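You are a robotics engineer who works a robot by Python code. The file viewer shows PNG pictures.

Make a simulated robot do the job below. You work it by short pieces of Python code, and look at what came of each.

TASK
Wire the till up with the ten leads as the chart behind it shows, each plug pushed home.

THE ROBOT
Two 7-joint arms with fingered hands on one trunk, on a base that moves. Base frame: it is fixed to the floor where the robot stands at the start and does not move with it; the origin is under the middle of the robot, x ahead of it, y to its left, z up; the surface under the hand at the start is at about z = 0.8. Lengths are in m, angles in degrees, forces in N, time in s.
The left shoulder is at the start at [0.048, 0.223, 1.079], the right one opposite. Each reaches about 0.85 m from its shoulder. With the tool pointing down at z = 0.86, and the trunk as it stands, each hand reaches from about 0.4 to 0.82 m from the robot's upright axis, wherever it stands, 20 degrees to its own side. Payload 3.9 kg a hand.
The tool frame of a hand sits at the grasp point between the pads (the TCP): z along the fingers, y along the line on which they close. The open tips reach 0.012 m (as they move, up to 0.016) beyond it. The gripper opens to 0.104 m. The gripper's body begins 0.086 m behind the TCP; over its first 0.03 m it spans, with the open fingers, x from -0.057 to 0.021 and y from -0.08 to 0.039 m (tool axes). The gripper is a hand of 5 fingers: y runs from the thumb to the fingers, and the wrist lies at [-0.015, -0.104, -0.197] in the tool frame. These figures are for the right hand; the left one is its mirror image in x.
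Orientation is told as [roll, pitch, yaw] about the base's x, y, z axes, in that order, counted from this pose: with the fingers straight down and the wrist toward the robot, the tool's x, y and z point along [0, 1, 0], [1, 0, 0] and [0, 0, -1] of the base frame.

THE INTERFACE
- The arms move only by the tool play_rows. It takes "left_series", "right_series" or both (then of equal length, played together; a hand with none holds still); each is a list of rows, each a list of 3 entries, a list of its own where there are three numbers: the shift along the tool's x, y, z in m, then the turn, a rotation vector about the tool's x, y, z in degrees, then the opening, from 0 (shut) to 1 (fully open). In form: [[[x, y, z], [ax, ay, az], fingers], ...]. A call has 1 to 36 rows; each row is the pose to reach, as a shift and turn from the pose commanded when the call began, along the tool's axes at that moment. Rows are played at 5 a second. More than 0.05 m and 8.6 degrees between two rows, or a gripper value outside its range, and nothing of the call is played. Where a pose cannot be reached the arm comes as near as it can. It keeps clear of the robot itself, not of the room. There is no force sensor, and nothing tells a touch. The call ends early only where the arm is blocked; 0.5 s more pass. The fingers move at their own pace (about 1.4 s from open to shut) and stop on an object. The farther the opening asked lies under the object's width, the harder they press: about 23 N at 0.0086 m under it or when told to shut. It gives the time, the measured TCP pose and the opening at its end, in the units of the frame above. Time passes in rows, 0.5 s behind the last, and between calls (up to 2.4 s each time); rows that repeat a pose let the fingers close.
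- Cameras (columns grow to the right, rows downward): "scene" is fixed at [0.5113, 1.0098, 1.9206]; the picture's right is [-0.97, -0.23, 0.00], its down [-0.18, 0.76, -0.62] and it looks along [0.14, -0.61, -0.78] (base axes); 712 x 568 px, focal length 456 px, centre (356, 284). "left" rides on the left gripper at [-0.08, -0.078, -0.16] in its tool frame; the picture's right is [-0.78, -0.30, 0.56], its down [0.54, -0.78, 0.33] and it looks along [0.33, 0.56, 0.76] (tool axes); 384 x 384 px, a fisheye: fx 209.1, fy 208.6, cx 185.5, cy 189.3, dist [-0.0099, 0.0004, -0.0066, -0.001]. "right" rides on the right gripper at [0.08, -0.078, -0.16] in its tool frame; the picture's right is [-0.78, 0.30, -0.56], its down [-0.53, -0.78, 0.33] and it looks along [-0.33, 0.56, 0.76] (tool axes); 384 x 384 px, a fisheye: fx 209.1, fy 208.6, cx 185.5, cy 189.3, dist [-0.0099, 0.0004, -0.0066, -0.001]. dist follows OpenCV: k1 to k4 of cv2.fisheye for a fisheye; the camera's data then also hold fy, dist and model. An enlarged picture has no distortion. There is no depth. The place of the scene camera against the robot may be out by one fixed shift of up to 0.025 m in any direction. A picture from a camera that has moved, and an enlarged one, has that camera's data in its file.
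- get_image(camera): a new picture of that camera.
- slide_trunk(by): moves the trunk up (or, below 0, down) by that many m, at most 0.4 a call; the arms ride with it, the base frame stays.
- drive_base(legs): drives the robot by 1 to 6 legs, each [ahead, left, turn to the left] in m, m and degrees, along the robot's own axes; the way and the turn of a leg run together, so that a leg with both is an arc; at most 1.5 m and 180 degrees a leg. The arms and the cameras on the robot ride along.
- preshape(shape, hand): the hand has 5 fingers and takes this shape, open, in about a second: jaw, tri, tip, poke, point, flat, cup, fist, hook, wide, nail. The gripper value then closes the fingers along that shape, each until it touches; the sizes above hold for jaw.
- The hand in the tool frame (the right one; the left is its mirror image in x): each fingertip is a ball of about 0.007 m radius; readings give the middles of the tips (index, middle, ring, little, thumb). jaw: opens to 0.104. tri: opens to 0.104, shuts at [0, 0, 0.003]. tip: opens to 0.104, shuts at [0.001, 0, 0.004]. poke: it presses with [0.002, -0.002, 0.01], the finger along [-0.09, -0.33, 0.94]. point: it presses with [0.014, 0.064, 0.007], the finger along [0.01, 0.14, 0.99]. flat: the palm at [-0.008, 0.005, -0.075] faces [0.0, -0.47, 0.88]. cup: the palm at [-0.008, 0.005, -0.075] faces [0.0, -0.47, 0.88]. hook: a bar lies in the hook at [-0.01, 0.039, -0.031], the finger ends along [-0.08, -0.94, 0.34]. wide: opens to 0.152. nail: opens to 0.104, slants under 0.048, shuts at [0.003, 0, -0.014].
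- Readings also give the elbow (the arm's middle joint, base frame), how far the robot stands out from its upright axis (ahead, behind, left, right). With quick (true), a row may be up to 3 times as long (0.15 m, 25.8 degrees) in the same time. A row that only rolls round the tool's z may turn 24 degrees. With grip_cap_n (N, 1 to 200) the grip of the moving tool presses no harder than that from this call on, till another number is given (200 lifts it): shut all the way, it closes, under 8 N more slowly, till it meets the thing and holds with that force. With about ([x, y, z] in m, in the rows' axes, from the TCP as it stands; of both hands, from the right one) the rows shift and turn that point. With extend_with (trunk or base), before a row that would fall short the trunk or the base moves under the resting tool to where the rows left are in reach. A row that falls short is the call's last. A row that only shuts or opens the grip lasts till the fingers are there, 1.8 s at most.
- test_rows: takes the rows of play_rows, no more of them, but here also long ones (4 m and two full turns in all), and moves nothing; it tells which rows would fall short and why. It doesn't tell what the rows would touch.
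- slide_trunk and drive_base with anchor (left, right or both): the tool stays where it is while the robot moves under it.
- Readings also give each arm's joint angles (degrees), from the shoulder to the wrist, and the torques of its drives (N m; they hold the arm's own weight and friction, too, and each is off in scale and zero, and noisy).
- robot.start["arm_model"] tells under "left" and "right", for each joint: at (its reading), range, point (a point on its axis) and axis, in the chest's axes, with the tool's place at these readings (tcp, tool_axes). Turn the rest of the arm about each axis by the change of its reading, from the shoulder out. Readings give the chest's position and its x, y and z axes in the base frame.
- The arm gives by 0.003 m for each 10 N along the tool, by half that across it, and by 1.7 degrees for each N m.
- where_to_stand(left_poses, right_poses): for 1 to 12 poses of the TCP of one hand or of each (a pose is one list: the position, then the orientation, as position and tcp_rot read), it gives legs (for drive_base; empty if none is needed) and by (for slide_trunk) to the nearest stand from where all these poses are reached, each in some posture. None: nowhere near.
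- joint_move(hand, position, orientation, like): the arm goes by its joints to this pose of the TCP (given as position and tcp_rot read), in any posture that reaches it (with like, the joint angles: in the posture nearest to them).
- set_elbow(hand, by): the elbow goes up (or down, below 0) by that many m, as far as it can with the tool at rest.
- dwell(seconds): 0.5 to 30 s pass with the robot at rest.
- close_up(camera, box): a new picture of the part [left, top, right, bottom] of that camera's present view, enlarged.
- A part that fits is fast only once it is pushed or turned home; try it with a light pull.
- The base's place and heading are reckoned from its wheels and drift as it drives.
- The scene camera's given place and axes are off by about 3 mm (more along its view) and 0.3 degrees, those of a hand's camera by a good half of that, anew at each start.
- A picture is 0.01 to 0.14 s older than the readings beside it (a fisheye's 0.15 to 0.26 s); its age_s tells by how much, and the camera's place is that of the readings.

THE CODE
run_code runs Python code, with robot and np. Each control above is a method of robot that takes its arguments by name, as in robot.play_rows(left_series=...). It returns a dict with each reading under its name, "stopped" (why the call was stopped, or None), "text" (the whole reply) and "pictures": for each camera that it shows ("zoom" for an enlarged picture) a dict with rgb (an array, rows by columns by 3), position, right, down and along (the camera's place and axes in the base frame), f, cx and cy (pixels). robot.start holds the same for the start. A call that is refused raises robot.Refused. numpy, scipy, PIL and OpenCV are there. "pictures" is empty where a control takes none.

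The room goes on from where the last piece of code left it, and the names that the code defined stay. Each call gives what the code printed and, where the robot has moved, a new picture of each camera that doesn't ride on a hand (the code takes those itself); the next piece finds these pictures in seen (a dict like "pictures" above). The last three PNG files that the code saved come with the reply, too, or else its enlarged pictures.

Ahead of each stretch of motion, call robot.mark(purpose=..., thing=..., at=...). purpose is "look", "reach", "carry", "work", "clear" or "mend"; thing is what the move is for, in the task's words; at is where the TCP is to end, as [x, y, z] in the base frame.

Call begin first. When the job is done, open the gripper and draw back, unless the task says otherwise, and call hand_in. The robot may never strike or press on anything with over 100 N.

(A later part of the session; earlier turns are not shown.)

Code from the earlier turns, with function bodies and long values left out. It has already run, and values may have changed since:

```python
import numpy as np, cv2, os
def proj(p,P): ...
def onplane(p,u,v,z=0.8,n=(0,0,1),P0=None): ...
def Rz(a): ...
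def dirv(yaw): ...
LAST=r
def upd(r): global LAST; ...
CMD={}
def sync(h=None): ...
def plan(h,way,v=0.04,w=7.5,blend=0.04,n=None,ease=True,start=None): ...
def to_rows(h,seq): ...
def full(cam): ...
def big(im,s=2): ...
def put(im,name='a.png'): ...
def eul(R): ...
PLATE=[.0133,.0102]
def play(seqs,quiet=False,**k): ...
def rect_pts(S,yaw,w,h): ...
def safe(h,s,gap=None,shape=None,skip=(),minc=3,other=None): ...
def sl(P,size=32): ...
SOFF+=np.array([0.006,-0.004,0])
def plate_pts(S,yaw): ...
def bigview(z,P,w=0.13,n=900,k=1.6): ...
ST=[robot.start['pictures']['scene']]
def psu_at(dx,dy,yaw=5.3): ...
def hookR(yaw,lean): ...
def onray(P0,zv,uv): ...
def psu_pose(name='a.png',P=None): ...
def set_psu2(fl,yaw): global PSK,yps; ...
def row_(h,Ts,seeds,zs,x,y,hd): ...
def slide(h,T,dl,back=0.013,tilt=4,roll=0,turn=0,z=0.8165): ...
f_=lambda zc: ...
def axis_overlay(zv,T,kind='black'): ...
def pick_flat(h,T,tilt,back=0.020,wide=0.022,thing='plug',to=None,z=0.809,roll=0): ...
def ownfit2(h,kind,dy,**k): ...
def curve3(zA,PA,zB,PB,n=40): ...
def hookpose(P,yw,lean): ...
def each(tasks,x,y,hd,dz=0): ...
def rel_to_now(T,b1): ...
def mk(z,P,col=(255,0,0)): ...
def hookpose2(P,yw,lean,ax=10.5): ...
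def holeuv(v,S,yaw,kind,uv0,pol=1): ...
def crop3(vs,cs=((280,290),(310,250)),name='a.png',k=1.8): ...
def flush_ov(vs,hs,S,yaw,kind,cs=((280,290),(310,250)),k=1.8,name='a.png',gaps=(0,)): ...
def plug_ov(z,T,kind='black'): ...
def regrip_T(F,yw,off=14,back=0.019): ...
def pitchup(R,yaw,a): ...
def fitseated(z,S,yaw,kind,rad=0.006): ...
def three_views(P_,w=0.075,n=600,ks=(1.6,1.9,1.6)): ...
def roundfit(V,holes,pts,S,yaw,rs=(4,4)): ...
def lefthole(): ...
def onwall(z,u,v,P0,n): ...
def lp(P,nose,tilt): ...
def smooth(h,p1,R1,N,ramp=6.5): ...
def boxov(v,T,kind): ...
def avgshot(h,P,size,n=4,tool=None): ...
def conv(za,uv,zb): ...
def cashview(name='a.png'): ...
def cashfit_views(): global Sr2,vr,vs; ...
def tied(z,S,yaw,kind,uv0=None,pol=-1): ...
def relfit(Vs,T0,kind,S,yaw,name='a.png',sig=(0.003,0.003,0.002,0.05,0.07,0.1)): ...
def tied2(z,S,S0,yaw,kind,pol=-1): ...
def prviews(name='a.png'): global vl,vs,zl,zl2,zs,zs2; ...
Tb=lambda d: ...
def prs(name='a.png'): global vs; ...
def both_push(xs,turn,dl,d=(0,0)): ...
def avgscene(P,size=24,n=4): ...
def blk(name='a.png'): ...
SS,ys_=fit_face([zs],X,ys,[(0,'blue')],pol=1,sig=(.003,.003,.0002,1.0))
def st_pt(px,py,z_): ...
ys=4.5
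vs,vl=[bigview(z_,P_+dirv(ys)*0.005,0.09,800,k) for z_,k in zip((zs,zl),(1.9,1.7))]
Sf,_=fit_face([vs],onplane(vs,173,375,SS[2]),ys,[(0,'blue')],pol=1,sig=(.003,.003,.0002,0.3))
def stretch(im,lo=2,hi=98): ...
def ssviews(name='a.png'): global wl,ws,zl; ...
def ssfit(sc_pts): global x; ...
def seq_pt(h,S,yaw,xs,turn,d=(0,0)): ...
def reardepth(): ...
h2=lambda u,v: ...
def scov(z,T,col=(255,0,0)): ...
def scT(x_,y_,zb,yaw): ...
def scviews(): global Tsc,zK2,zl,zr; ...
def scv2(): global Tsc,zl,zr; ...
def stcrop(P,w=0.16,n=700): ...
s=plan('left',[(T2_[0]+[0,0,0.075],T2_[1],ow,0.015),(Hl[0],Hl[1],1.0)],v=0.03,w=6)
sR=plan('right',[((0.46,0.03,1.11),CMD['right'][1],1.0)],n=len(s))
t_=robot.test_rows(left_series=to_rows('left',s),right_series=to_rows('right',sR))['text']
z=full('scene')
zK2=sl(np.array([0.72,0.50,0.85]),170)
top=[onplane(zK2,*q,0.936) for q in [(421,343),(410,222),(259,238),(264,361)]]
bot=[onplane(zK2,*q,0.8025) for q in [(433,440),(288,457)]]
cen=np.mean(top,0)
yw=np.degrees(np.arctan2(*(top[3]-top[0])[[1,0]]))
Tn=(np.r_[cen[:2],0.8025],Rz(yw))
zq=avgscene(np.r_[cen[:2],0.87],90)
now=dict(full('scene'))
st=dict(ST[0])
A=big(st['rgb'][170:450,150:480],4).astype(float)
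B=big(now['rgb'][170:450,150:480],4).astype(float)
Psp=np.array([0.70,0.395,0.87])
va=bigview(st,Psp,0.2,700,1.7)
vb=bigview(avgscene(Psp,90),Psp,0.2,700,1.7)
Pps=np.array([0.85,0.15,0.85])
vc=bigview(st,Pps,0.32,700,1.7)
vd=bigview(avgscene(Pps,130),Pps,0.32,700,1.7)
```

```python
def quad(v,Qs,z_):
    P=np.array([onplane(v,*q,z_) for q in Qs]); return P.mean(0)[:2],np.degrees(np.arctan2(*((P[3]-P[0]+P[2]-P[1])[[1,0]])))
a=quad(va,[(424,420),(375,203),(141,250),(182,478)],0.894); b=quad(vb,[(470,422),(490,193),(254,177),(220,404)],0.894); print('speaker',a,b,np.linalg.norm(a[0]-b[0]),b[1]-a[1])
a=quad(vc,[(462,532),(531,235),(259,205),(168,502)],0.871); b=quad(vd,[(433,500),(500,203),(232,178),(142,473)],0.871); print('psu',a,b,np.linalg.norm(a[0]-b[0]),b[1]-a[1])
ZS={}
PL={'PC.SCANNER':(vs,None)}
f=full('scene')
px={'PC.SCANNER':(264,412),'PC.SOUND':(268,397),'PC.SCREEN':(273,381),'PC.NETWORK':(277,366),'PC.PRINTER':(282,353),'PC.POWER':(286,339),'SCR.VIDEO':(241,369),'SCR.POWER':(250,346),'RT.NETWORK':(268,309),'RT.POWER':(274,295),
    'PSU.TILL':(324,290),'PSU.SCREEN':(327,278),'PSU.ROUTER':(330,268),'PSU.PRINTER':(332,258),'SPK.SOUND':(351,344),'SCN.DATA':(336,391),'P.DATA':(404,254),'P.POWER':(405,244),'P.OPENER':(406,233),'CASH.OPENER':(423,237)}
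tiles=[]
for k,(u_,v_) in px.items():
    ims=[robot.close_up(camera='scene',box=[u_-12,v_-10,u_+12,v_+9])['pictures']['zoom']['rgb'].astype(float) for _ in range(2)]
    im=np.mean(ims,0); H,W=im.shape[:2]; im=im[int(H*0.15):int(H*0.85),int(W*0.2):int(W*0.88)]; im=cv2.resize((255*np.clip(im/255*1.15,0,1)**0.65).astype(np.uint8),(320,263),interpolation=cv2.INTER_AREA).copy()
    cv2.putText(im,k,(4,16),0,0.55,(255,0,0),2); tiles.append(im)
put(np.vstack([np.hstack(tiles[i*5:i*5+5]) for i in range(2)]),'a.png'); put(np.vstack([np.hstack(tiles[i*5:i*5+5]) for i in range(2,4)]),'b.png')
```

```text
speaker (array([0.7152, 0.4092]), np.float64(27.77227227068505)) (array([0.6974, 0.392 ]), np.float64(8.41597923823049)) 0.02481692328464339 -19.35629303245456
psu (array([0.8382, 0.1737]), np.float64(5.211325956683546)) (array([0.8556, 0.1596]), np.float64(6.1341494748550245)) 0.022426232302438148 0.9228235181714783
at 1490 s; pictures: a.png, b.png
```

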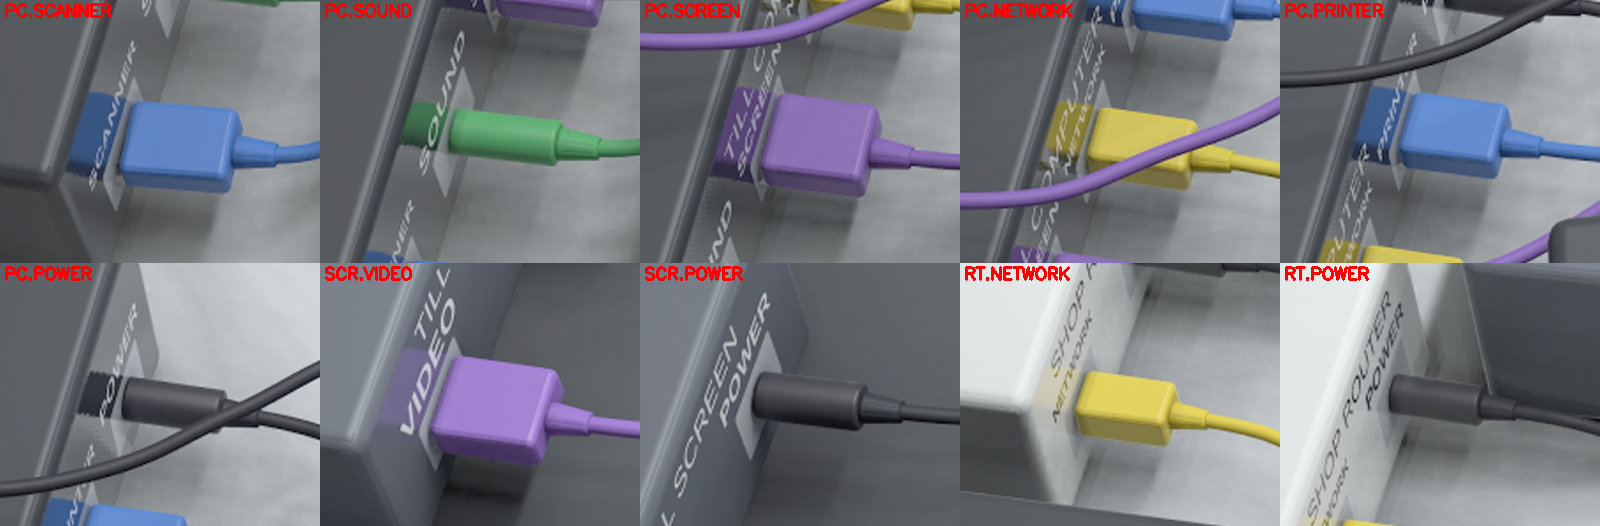

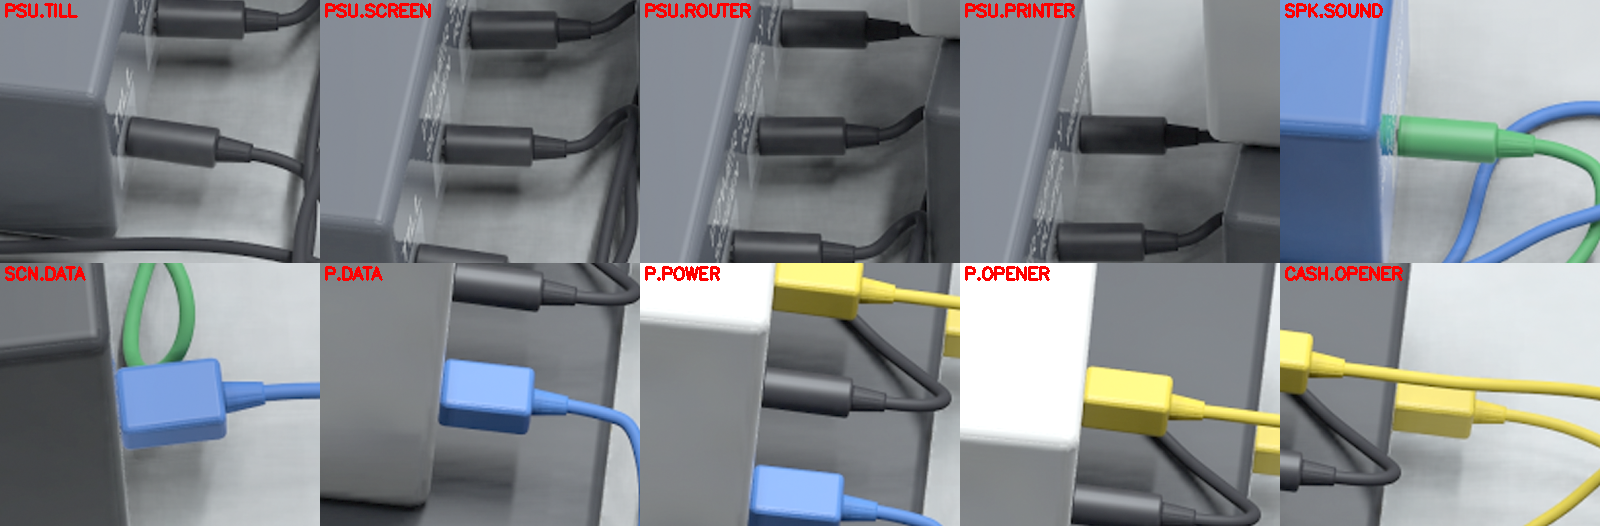

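```python
tiles=[]
for k in ('SCN.DATA','SPK.SOUND','PC.SCANNER','PC.SOUND','PC.SCREEN','PSU.TILL'):
    u_,v_=px[k]; ims=[robot.close_up(camera='scene',box=[u_-12,v_-10,u_+12,v_+9])['pictures']['zoom']['rgb'].astype(float) for _ in range(5)]
    im=np.mean(ims,0); H,W=im.shape[:2]; im=im[int(H*0.33):int(H*0.73),int(W*0.32):int(W*0.66)]; im=cv2.resize((255*np.clip(im/255*1.15,0,1)**0.65).astype(np.uint8),(520,490),interpolation=cv2.INTER_CUBIC).copy()
    cv2.putText(im,k,(4,16),0,0.55,(255,0,0),2); tiles.append(im)
put(np.vstack([np.hstack(tiles[:3]),np.hstack(tiles[3:])]),'a.png')
zl=full('left'); put(big(zl['rgb'],3),'b.png')
zs=avgscene(SS-dirv(ys)*0.015,24); Tq,imq=fitseated(zs,SS,ys,'blue'); print('PC.SCANNER',Rz(-ys)@(Tq[0]-Sf)*1000,eul(Tq[1]))
Sg=Sf-dirv(ys+90)*0.045; zs=avgscene(Sg-dirv(ys)*0.015,24); Tq,imq=fitseated(zs,Sg,ys,'green'); print('PC.SOUND',Rz(-ys)@(Tq[0]-Sg)*1000,eul(Tq[1]))
for i,(k,kind) in enumerate([('PC.SCREEN','purple'),('PC.NETWORK','yellow'),('PC.PRINTER','blue')]):
    Sg=Sf-dirv(ys+90)*0.045*(i+2); zs=avgscene(Sg-dirv(ys)*0.015,24); Tq,imq=fitseated(zs,Sg,ys,kind); print(k,Rz(-ys)@(Tq[0]-Sg)*1000,eul(Tq[1]))
```

```text
PC.SCANNER [-0.5186 -0.6288 -0.0155] [-0.5 -0.1  7.9]
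PC.SOUND [-0.055   0.8129 -0.0002] [-0.3 -0.1  5.8]
PC.SCREEN [-0.9173  2.1109 -0.0002] [-0.2 -0.2  4.6]
PC.NETWORK [-1.2883  3.5019 -0.0055] [-0.6 -0.1  4. ]
PC.PRINTER [-1.4697  4.2364 -0.0136] [ 0.1 -0.1  4.2]
at 1490 s; pictures: a.png, b.png
```

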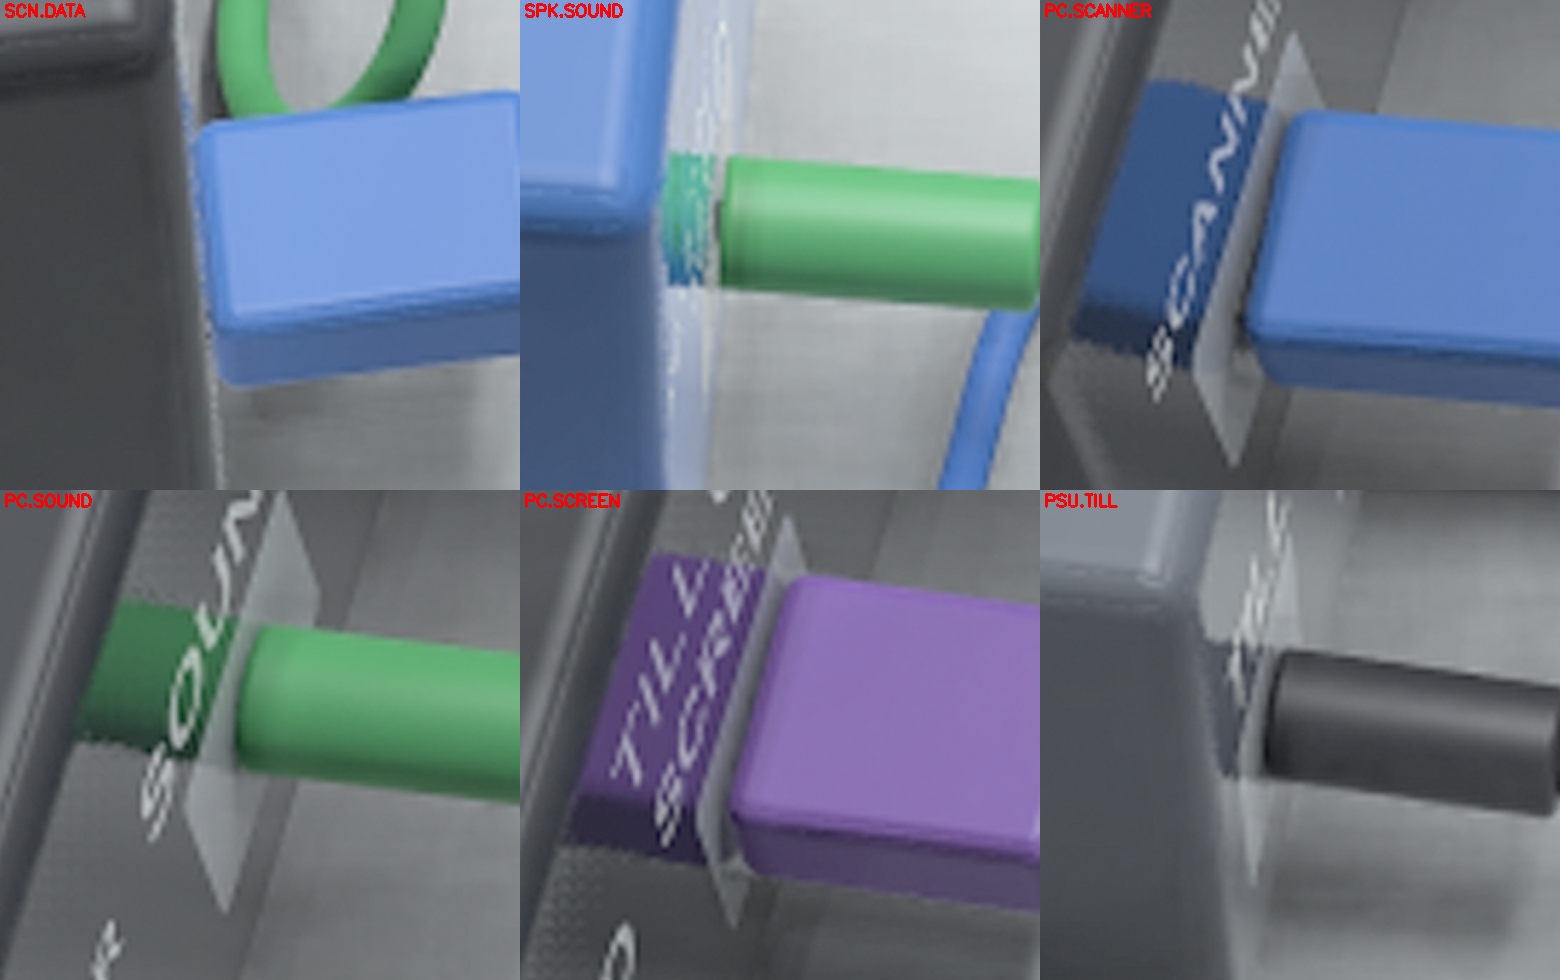

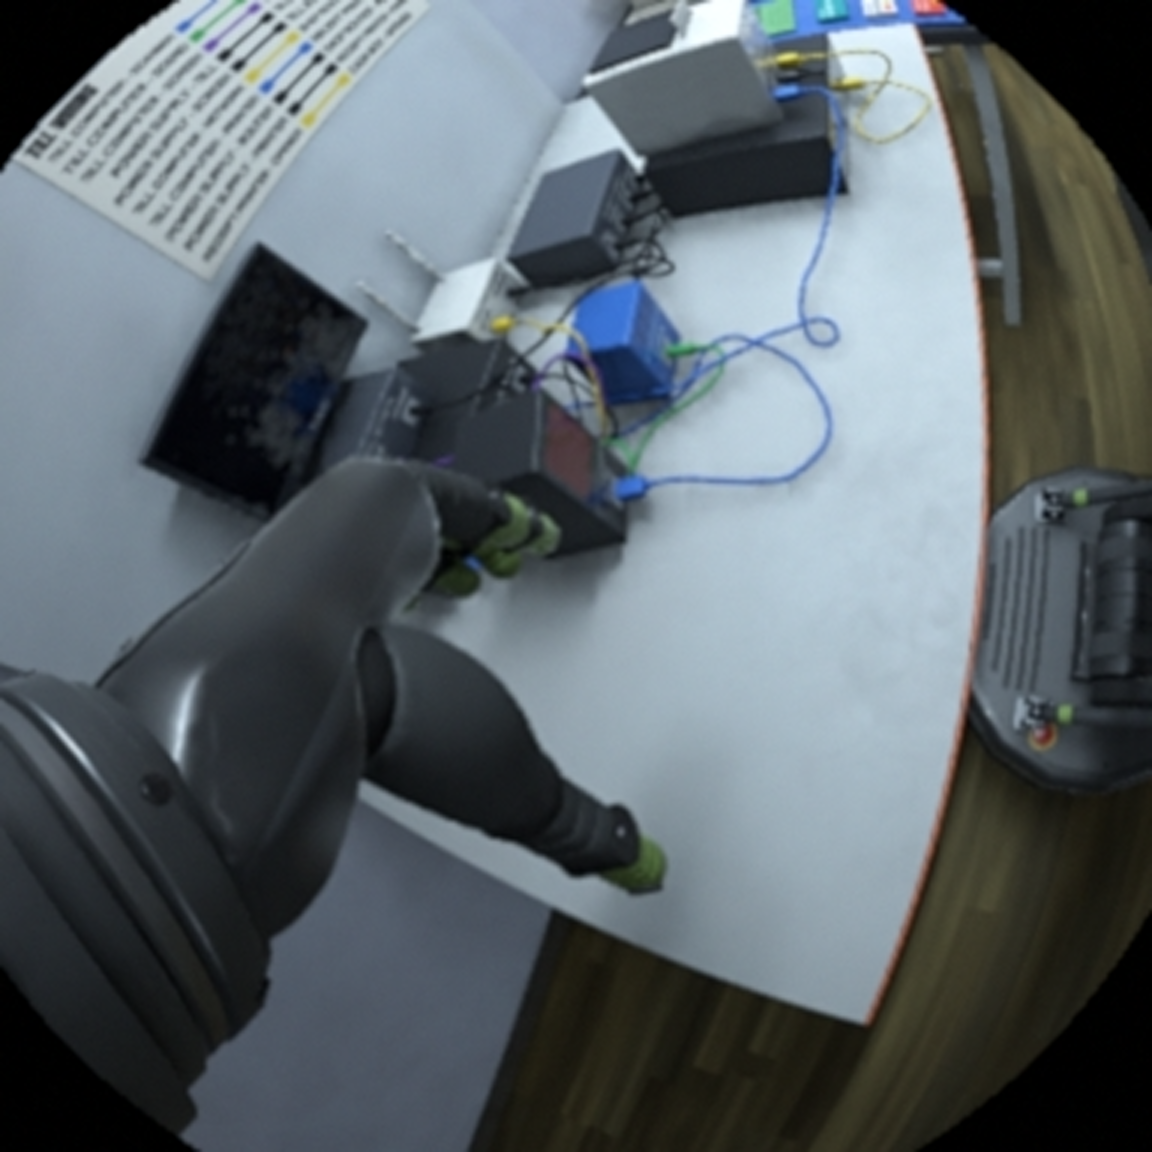

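```python
before=avgscene(np.array([0.73,0.52,0.85]),150,3)
robot.mark(purpose='look',thing='the wired till (does it hold)',at=[0.47,0.70,1.08])
upd(robot.dwell(seconds=10))
after=avgscene(np.array([0.73,0.52,0.85]),150,3)
put(np.dstack([before['rgb'].mean(2),after['rgb'].mean(2),after['rgb'].mean(2)]).astype(np.uint8),'b.png')
zs=avgscene(SS-dirv(ys)*0.015,24); Tq,imq=fitseated(zs,SS,ys,'blue'); print('PC.SCANNER',Rz(-ys)@(Tq[0]-Sf)*1000,eul(Tq[1]))
# speaker face from its top front corners and bottom corner
yk=8.4; a=onplane(vb,470,422,0.894); b=onplane(vb,490,193,0.894); Sk=(a+b)/2; Sk[2]=0.8257; print(Sk)
zs=avgscene(Sk-dirv(yk)*0.012,24,6); Tk,imk=fitseated(zs,Sk,yk,'green'); print(Tk[0],eul(Tk[1]))
w=bigview(zs,Tk[0],0.036,900,1.35); im=stretch(w['rgb'],1,99.8).copy()
for g_,col in ((0.0005,(255,0,0)),):
    cv2.polylines(im,[np.round(proj(w,rect_pts(Tk[0]+dirv(yk)*g_,yk,*PLATE))*8).astype(np.int32)],True,col,1,cv2.LINE_AA,3)
put(np.hstack([stretch(w['rgb'],1,99.8)[:,200:800],im[:,200:800]]),'a.png')
```

```text
PC.SCANNER [-0.2485 -0.6042 -0.0154] [-0.6 -0.2  8. ]
[0.6636 0.387  0.8257]
[0.6633 0.3846 0.8257] [ 0.1 -0.1  8.1]
at 1500 s; pictures: scene, b.png, a.png
```

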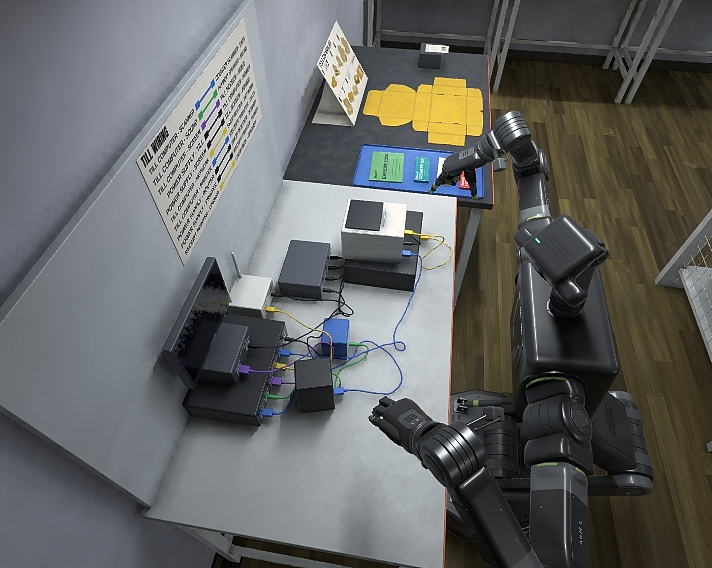

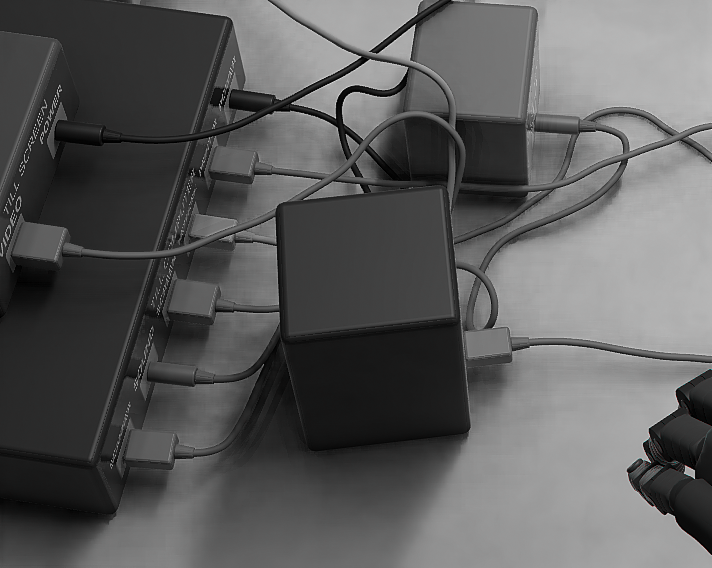

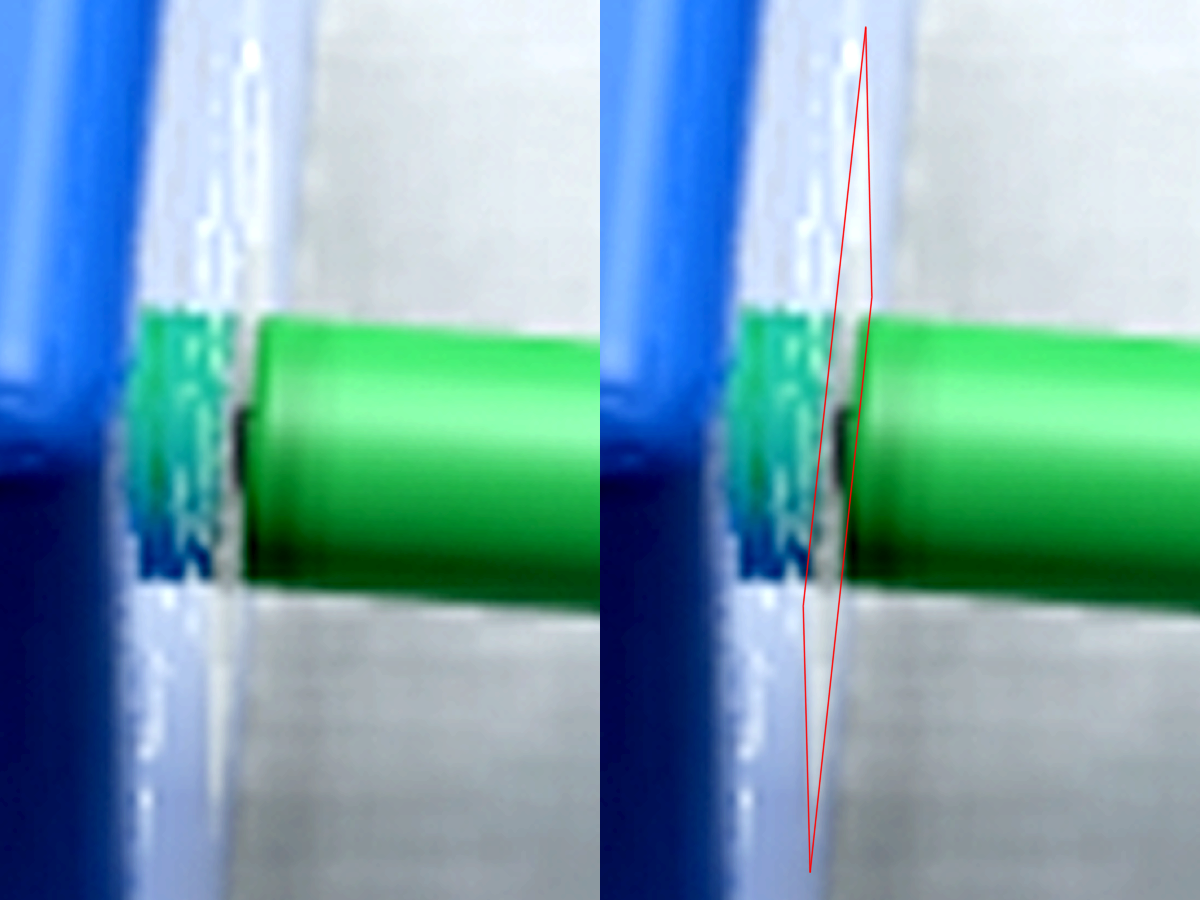

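```python
z=robot.close_up(camera='scene',box=[125,10,275,270])['pictures']['zoom']; im=z['rgb']; H,W=im.shape[:2]; print(im.shape)
f=full('scene'); 
src=np.float32([[136.5,159.5],[243.5,17.5],[262,117.5],[184.5,266]]); 
Zs=[robot.close_up(camera='scene',box=b)['pictures']['zoom'] for b in ([125,130,275,270],[170,5,320,135])]
out=np.zeros((620,1300,3),np.uint8); Hm=cv2.getPerspectiveTransform(np.float32([[0,0],[1300,0],[1300,620],[0,620]]),src)
U,V=np.meshgrid(np.arange(1300),np.arange(620)); P=cv2.perspectiveTransform(np.dstack([U,V]).astype(np.float32),Hm)
D=((P[...,0:1]-f['cx'])/f['f'])*np.array(f['right'])+((P[...,1:2]-f['cy'])/f['f'])*np.array(f['down'])+np.array(f['along']); X=np.array(f['position'])+D
for q in Zs:
    uv=proj(q,X); h_,w_=q['rgb'].shape[:2]; m=(uv[...,0]>0)&(uv[...,0]<w_-1)&(uv[...,1]>0)&(uv[...,1]<h_-1)
    out[m]=cv2.remap(np.ascontiguousarray(q['rgb']),uv[...,0].astype(np.float32),uv[...,1].astype(np.float32),cv2.INTER_CUBIC)[m]
put(out,'a.png')
zb=avgscene(np.array([0.76,0.28,0.84]),130,3); put(big((255*(zb['rgb']/255.)**0.7).astype(np.uint8),2),'b.png')
```

```text
(568, 712, 3)
at 1500 s; pictures: a.png, b.png
```

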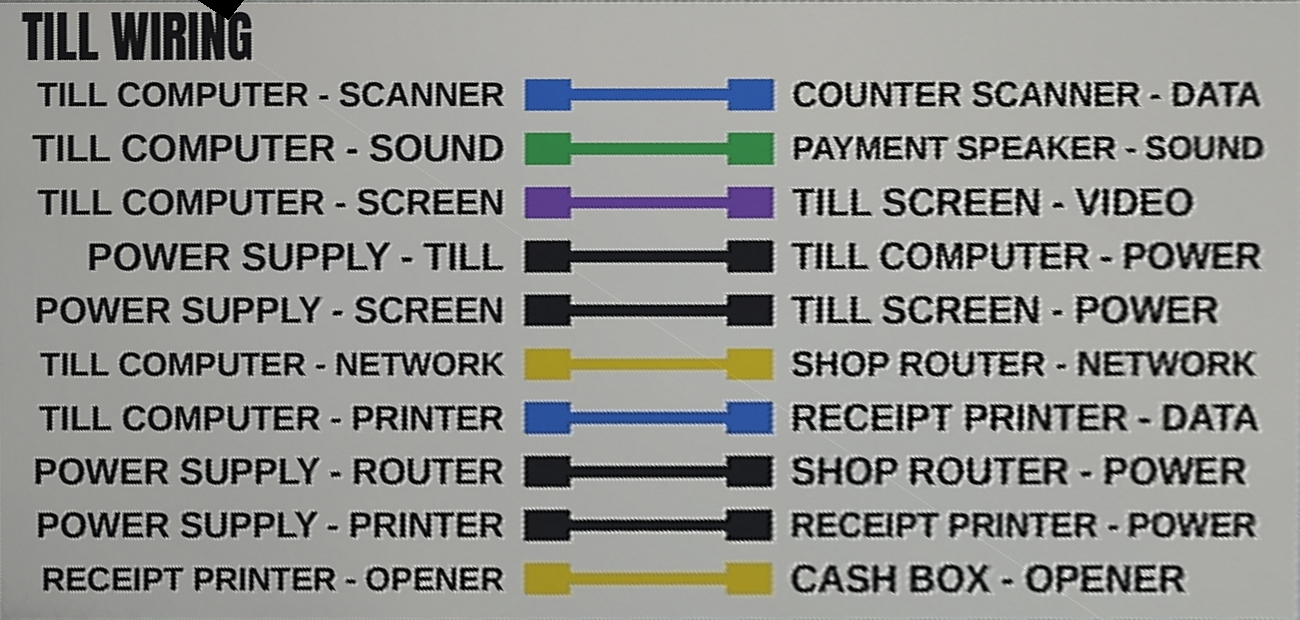

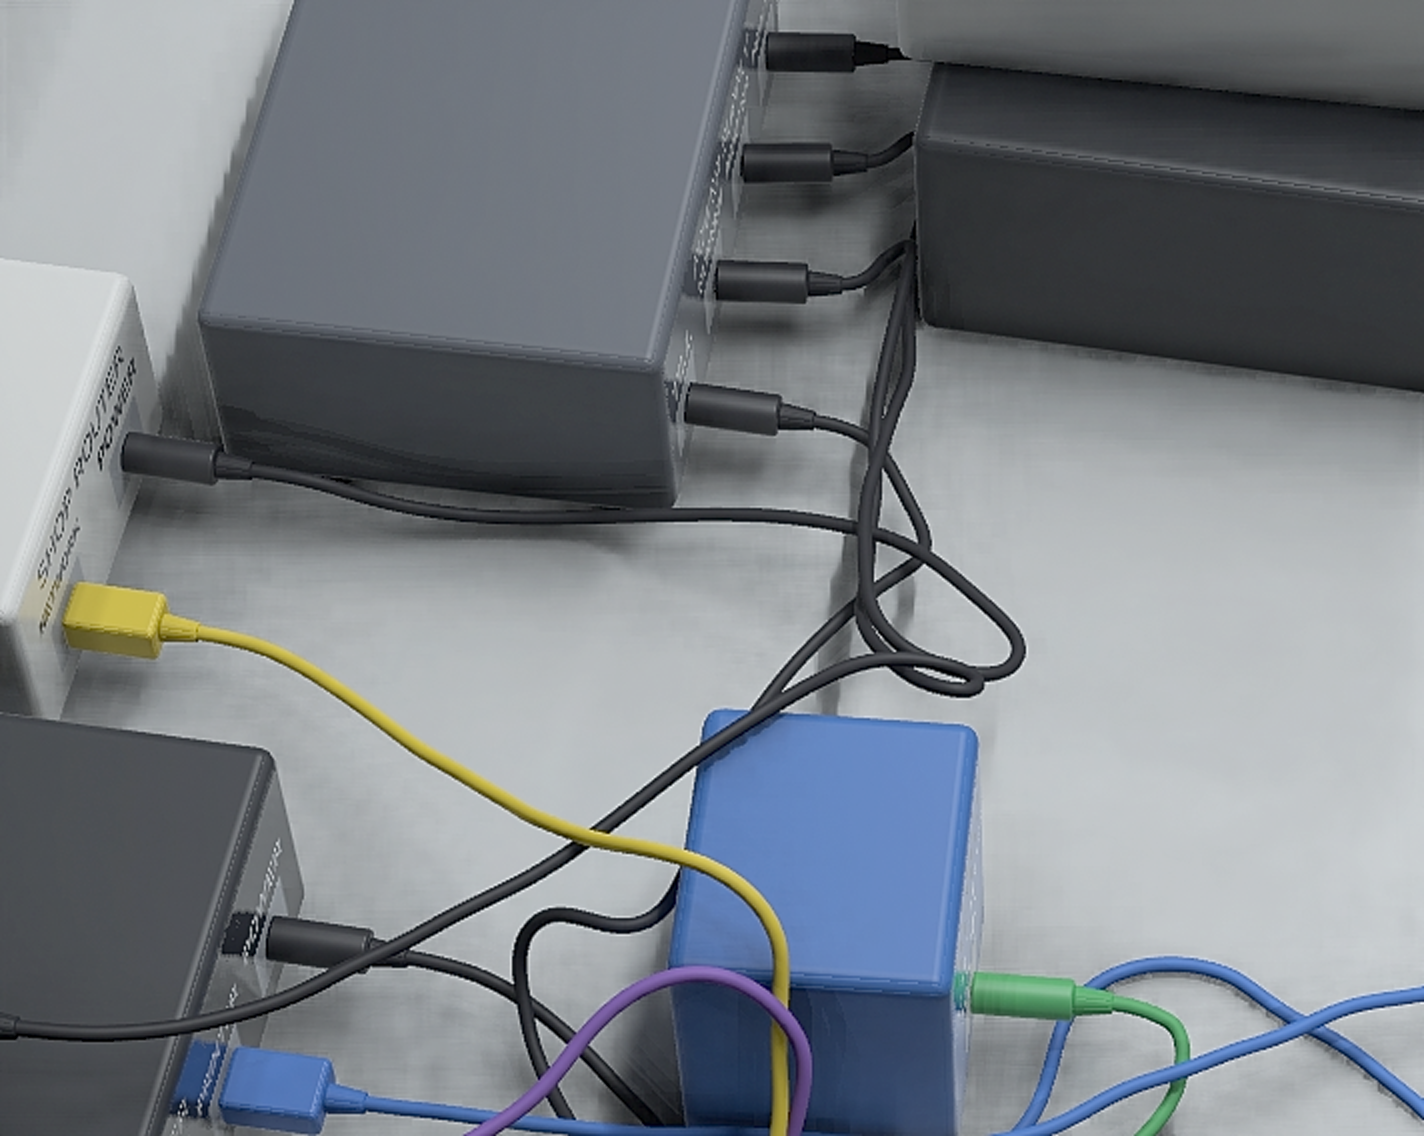

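Request:
hand_in()

```text
Handed in.
```

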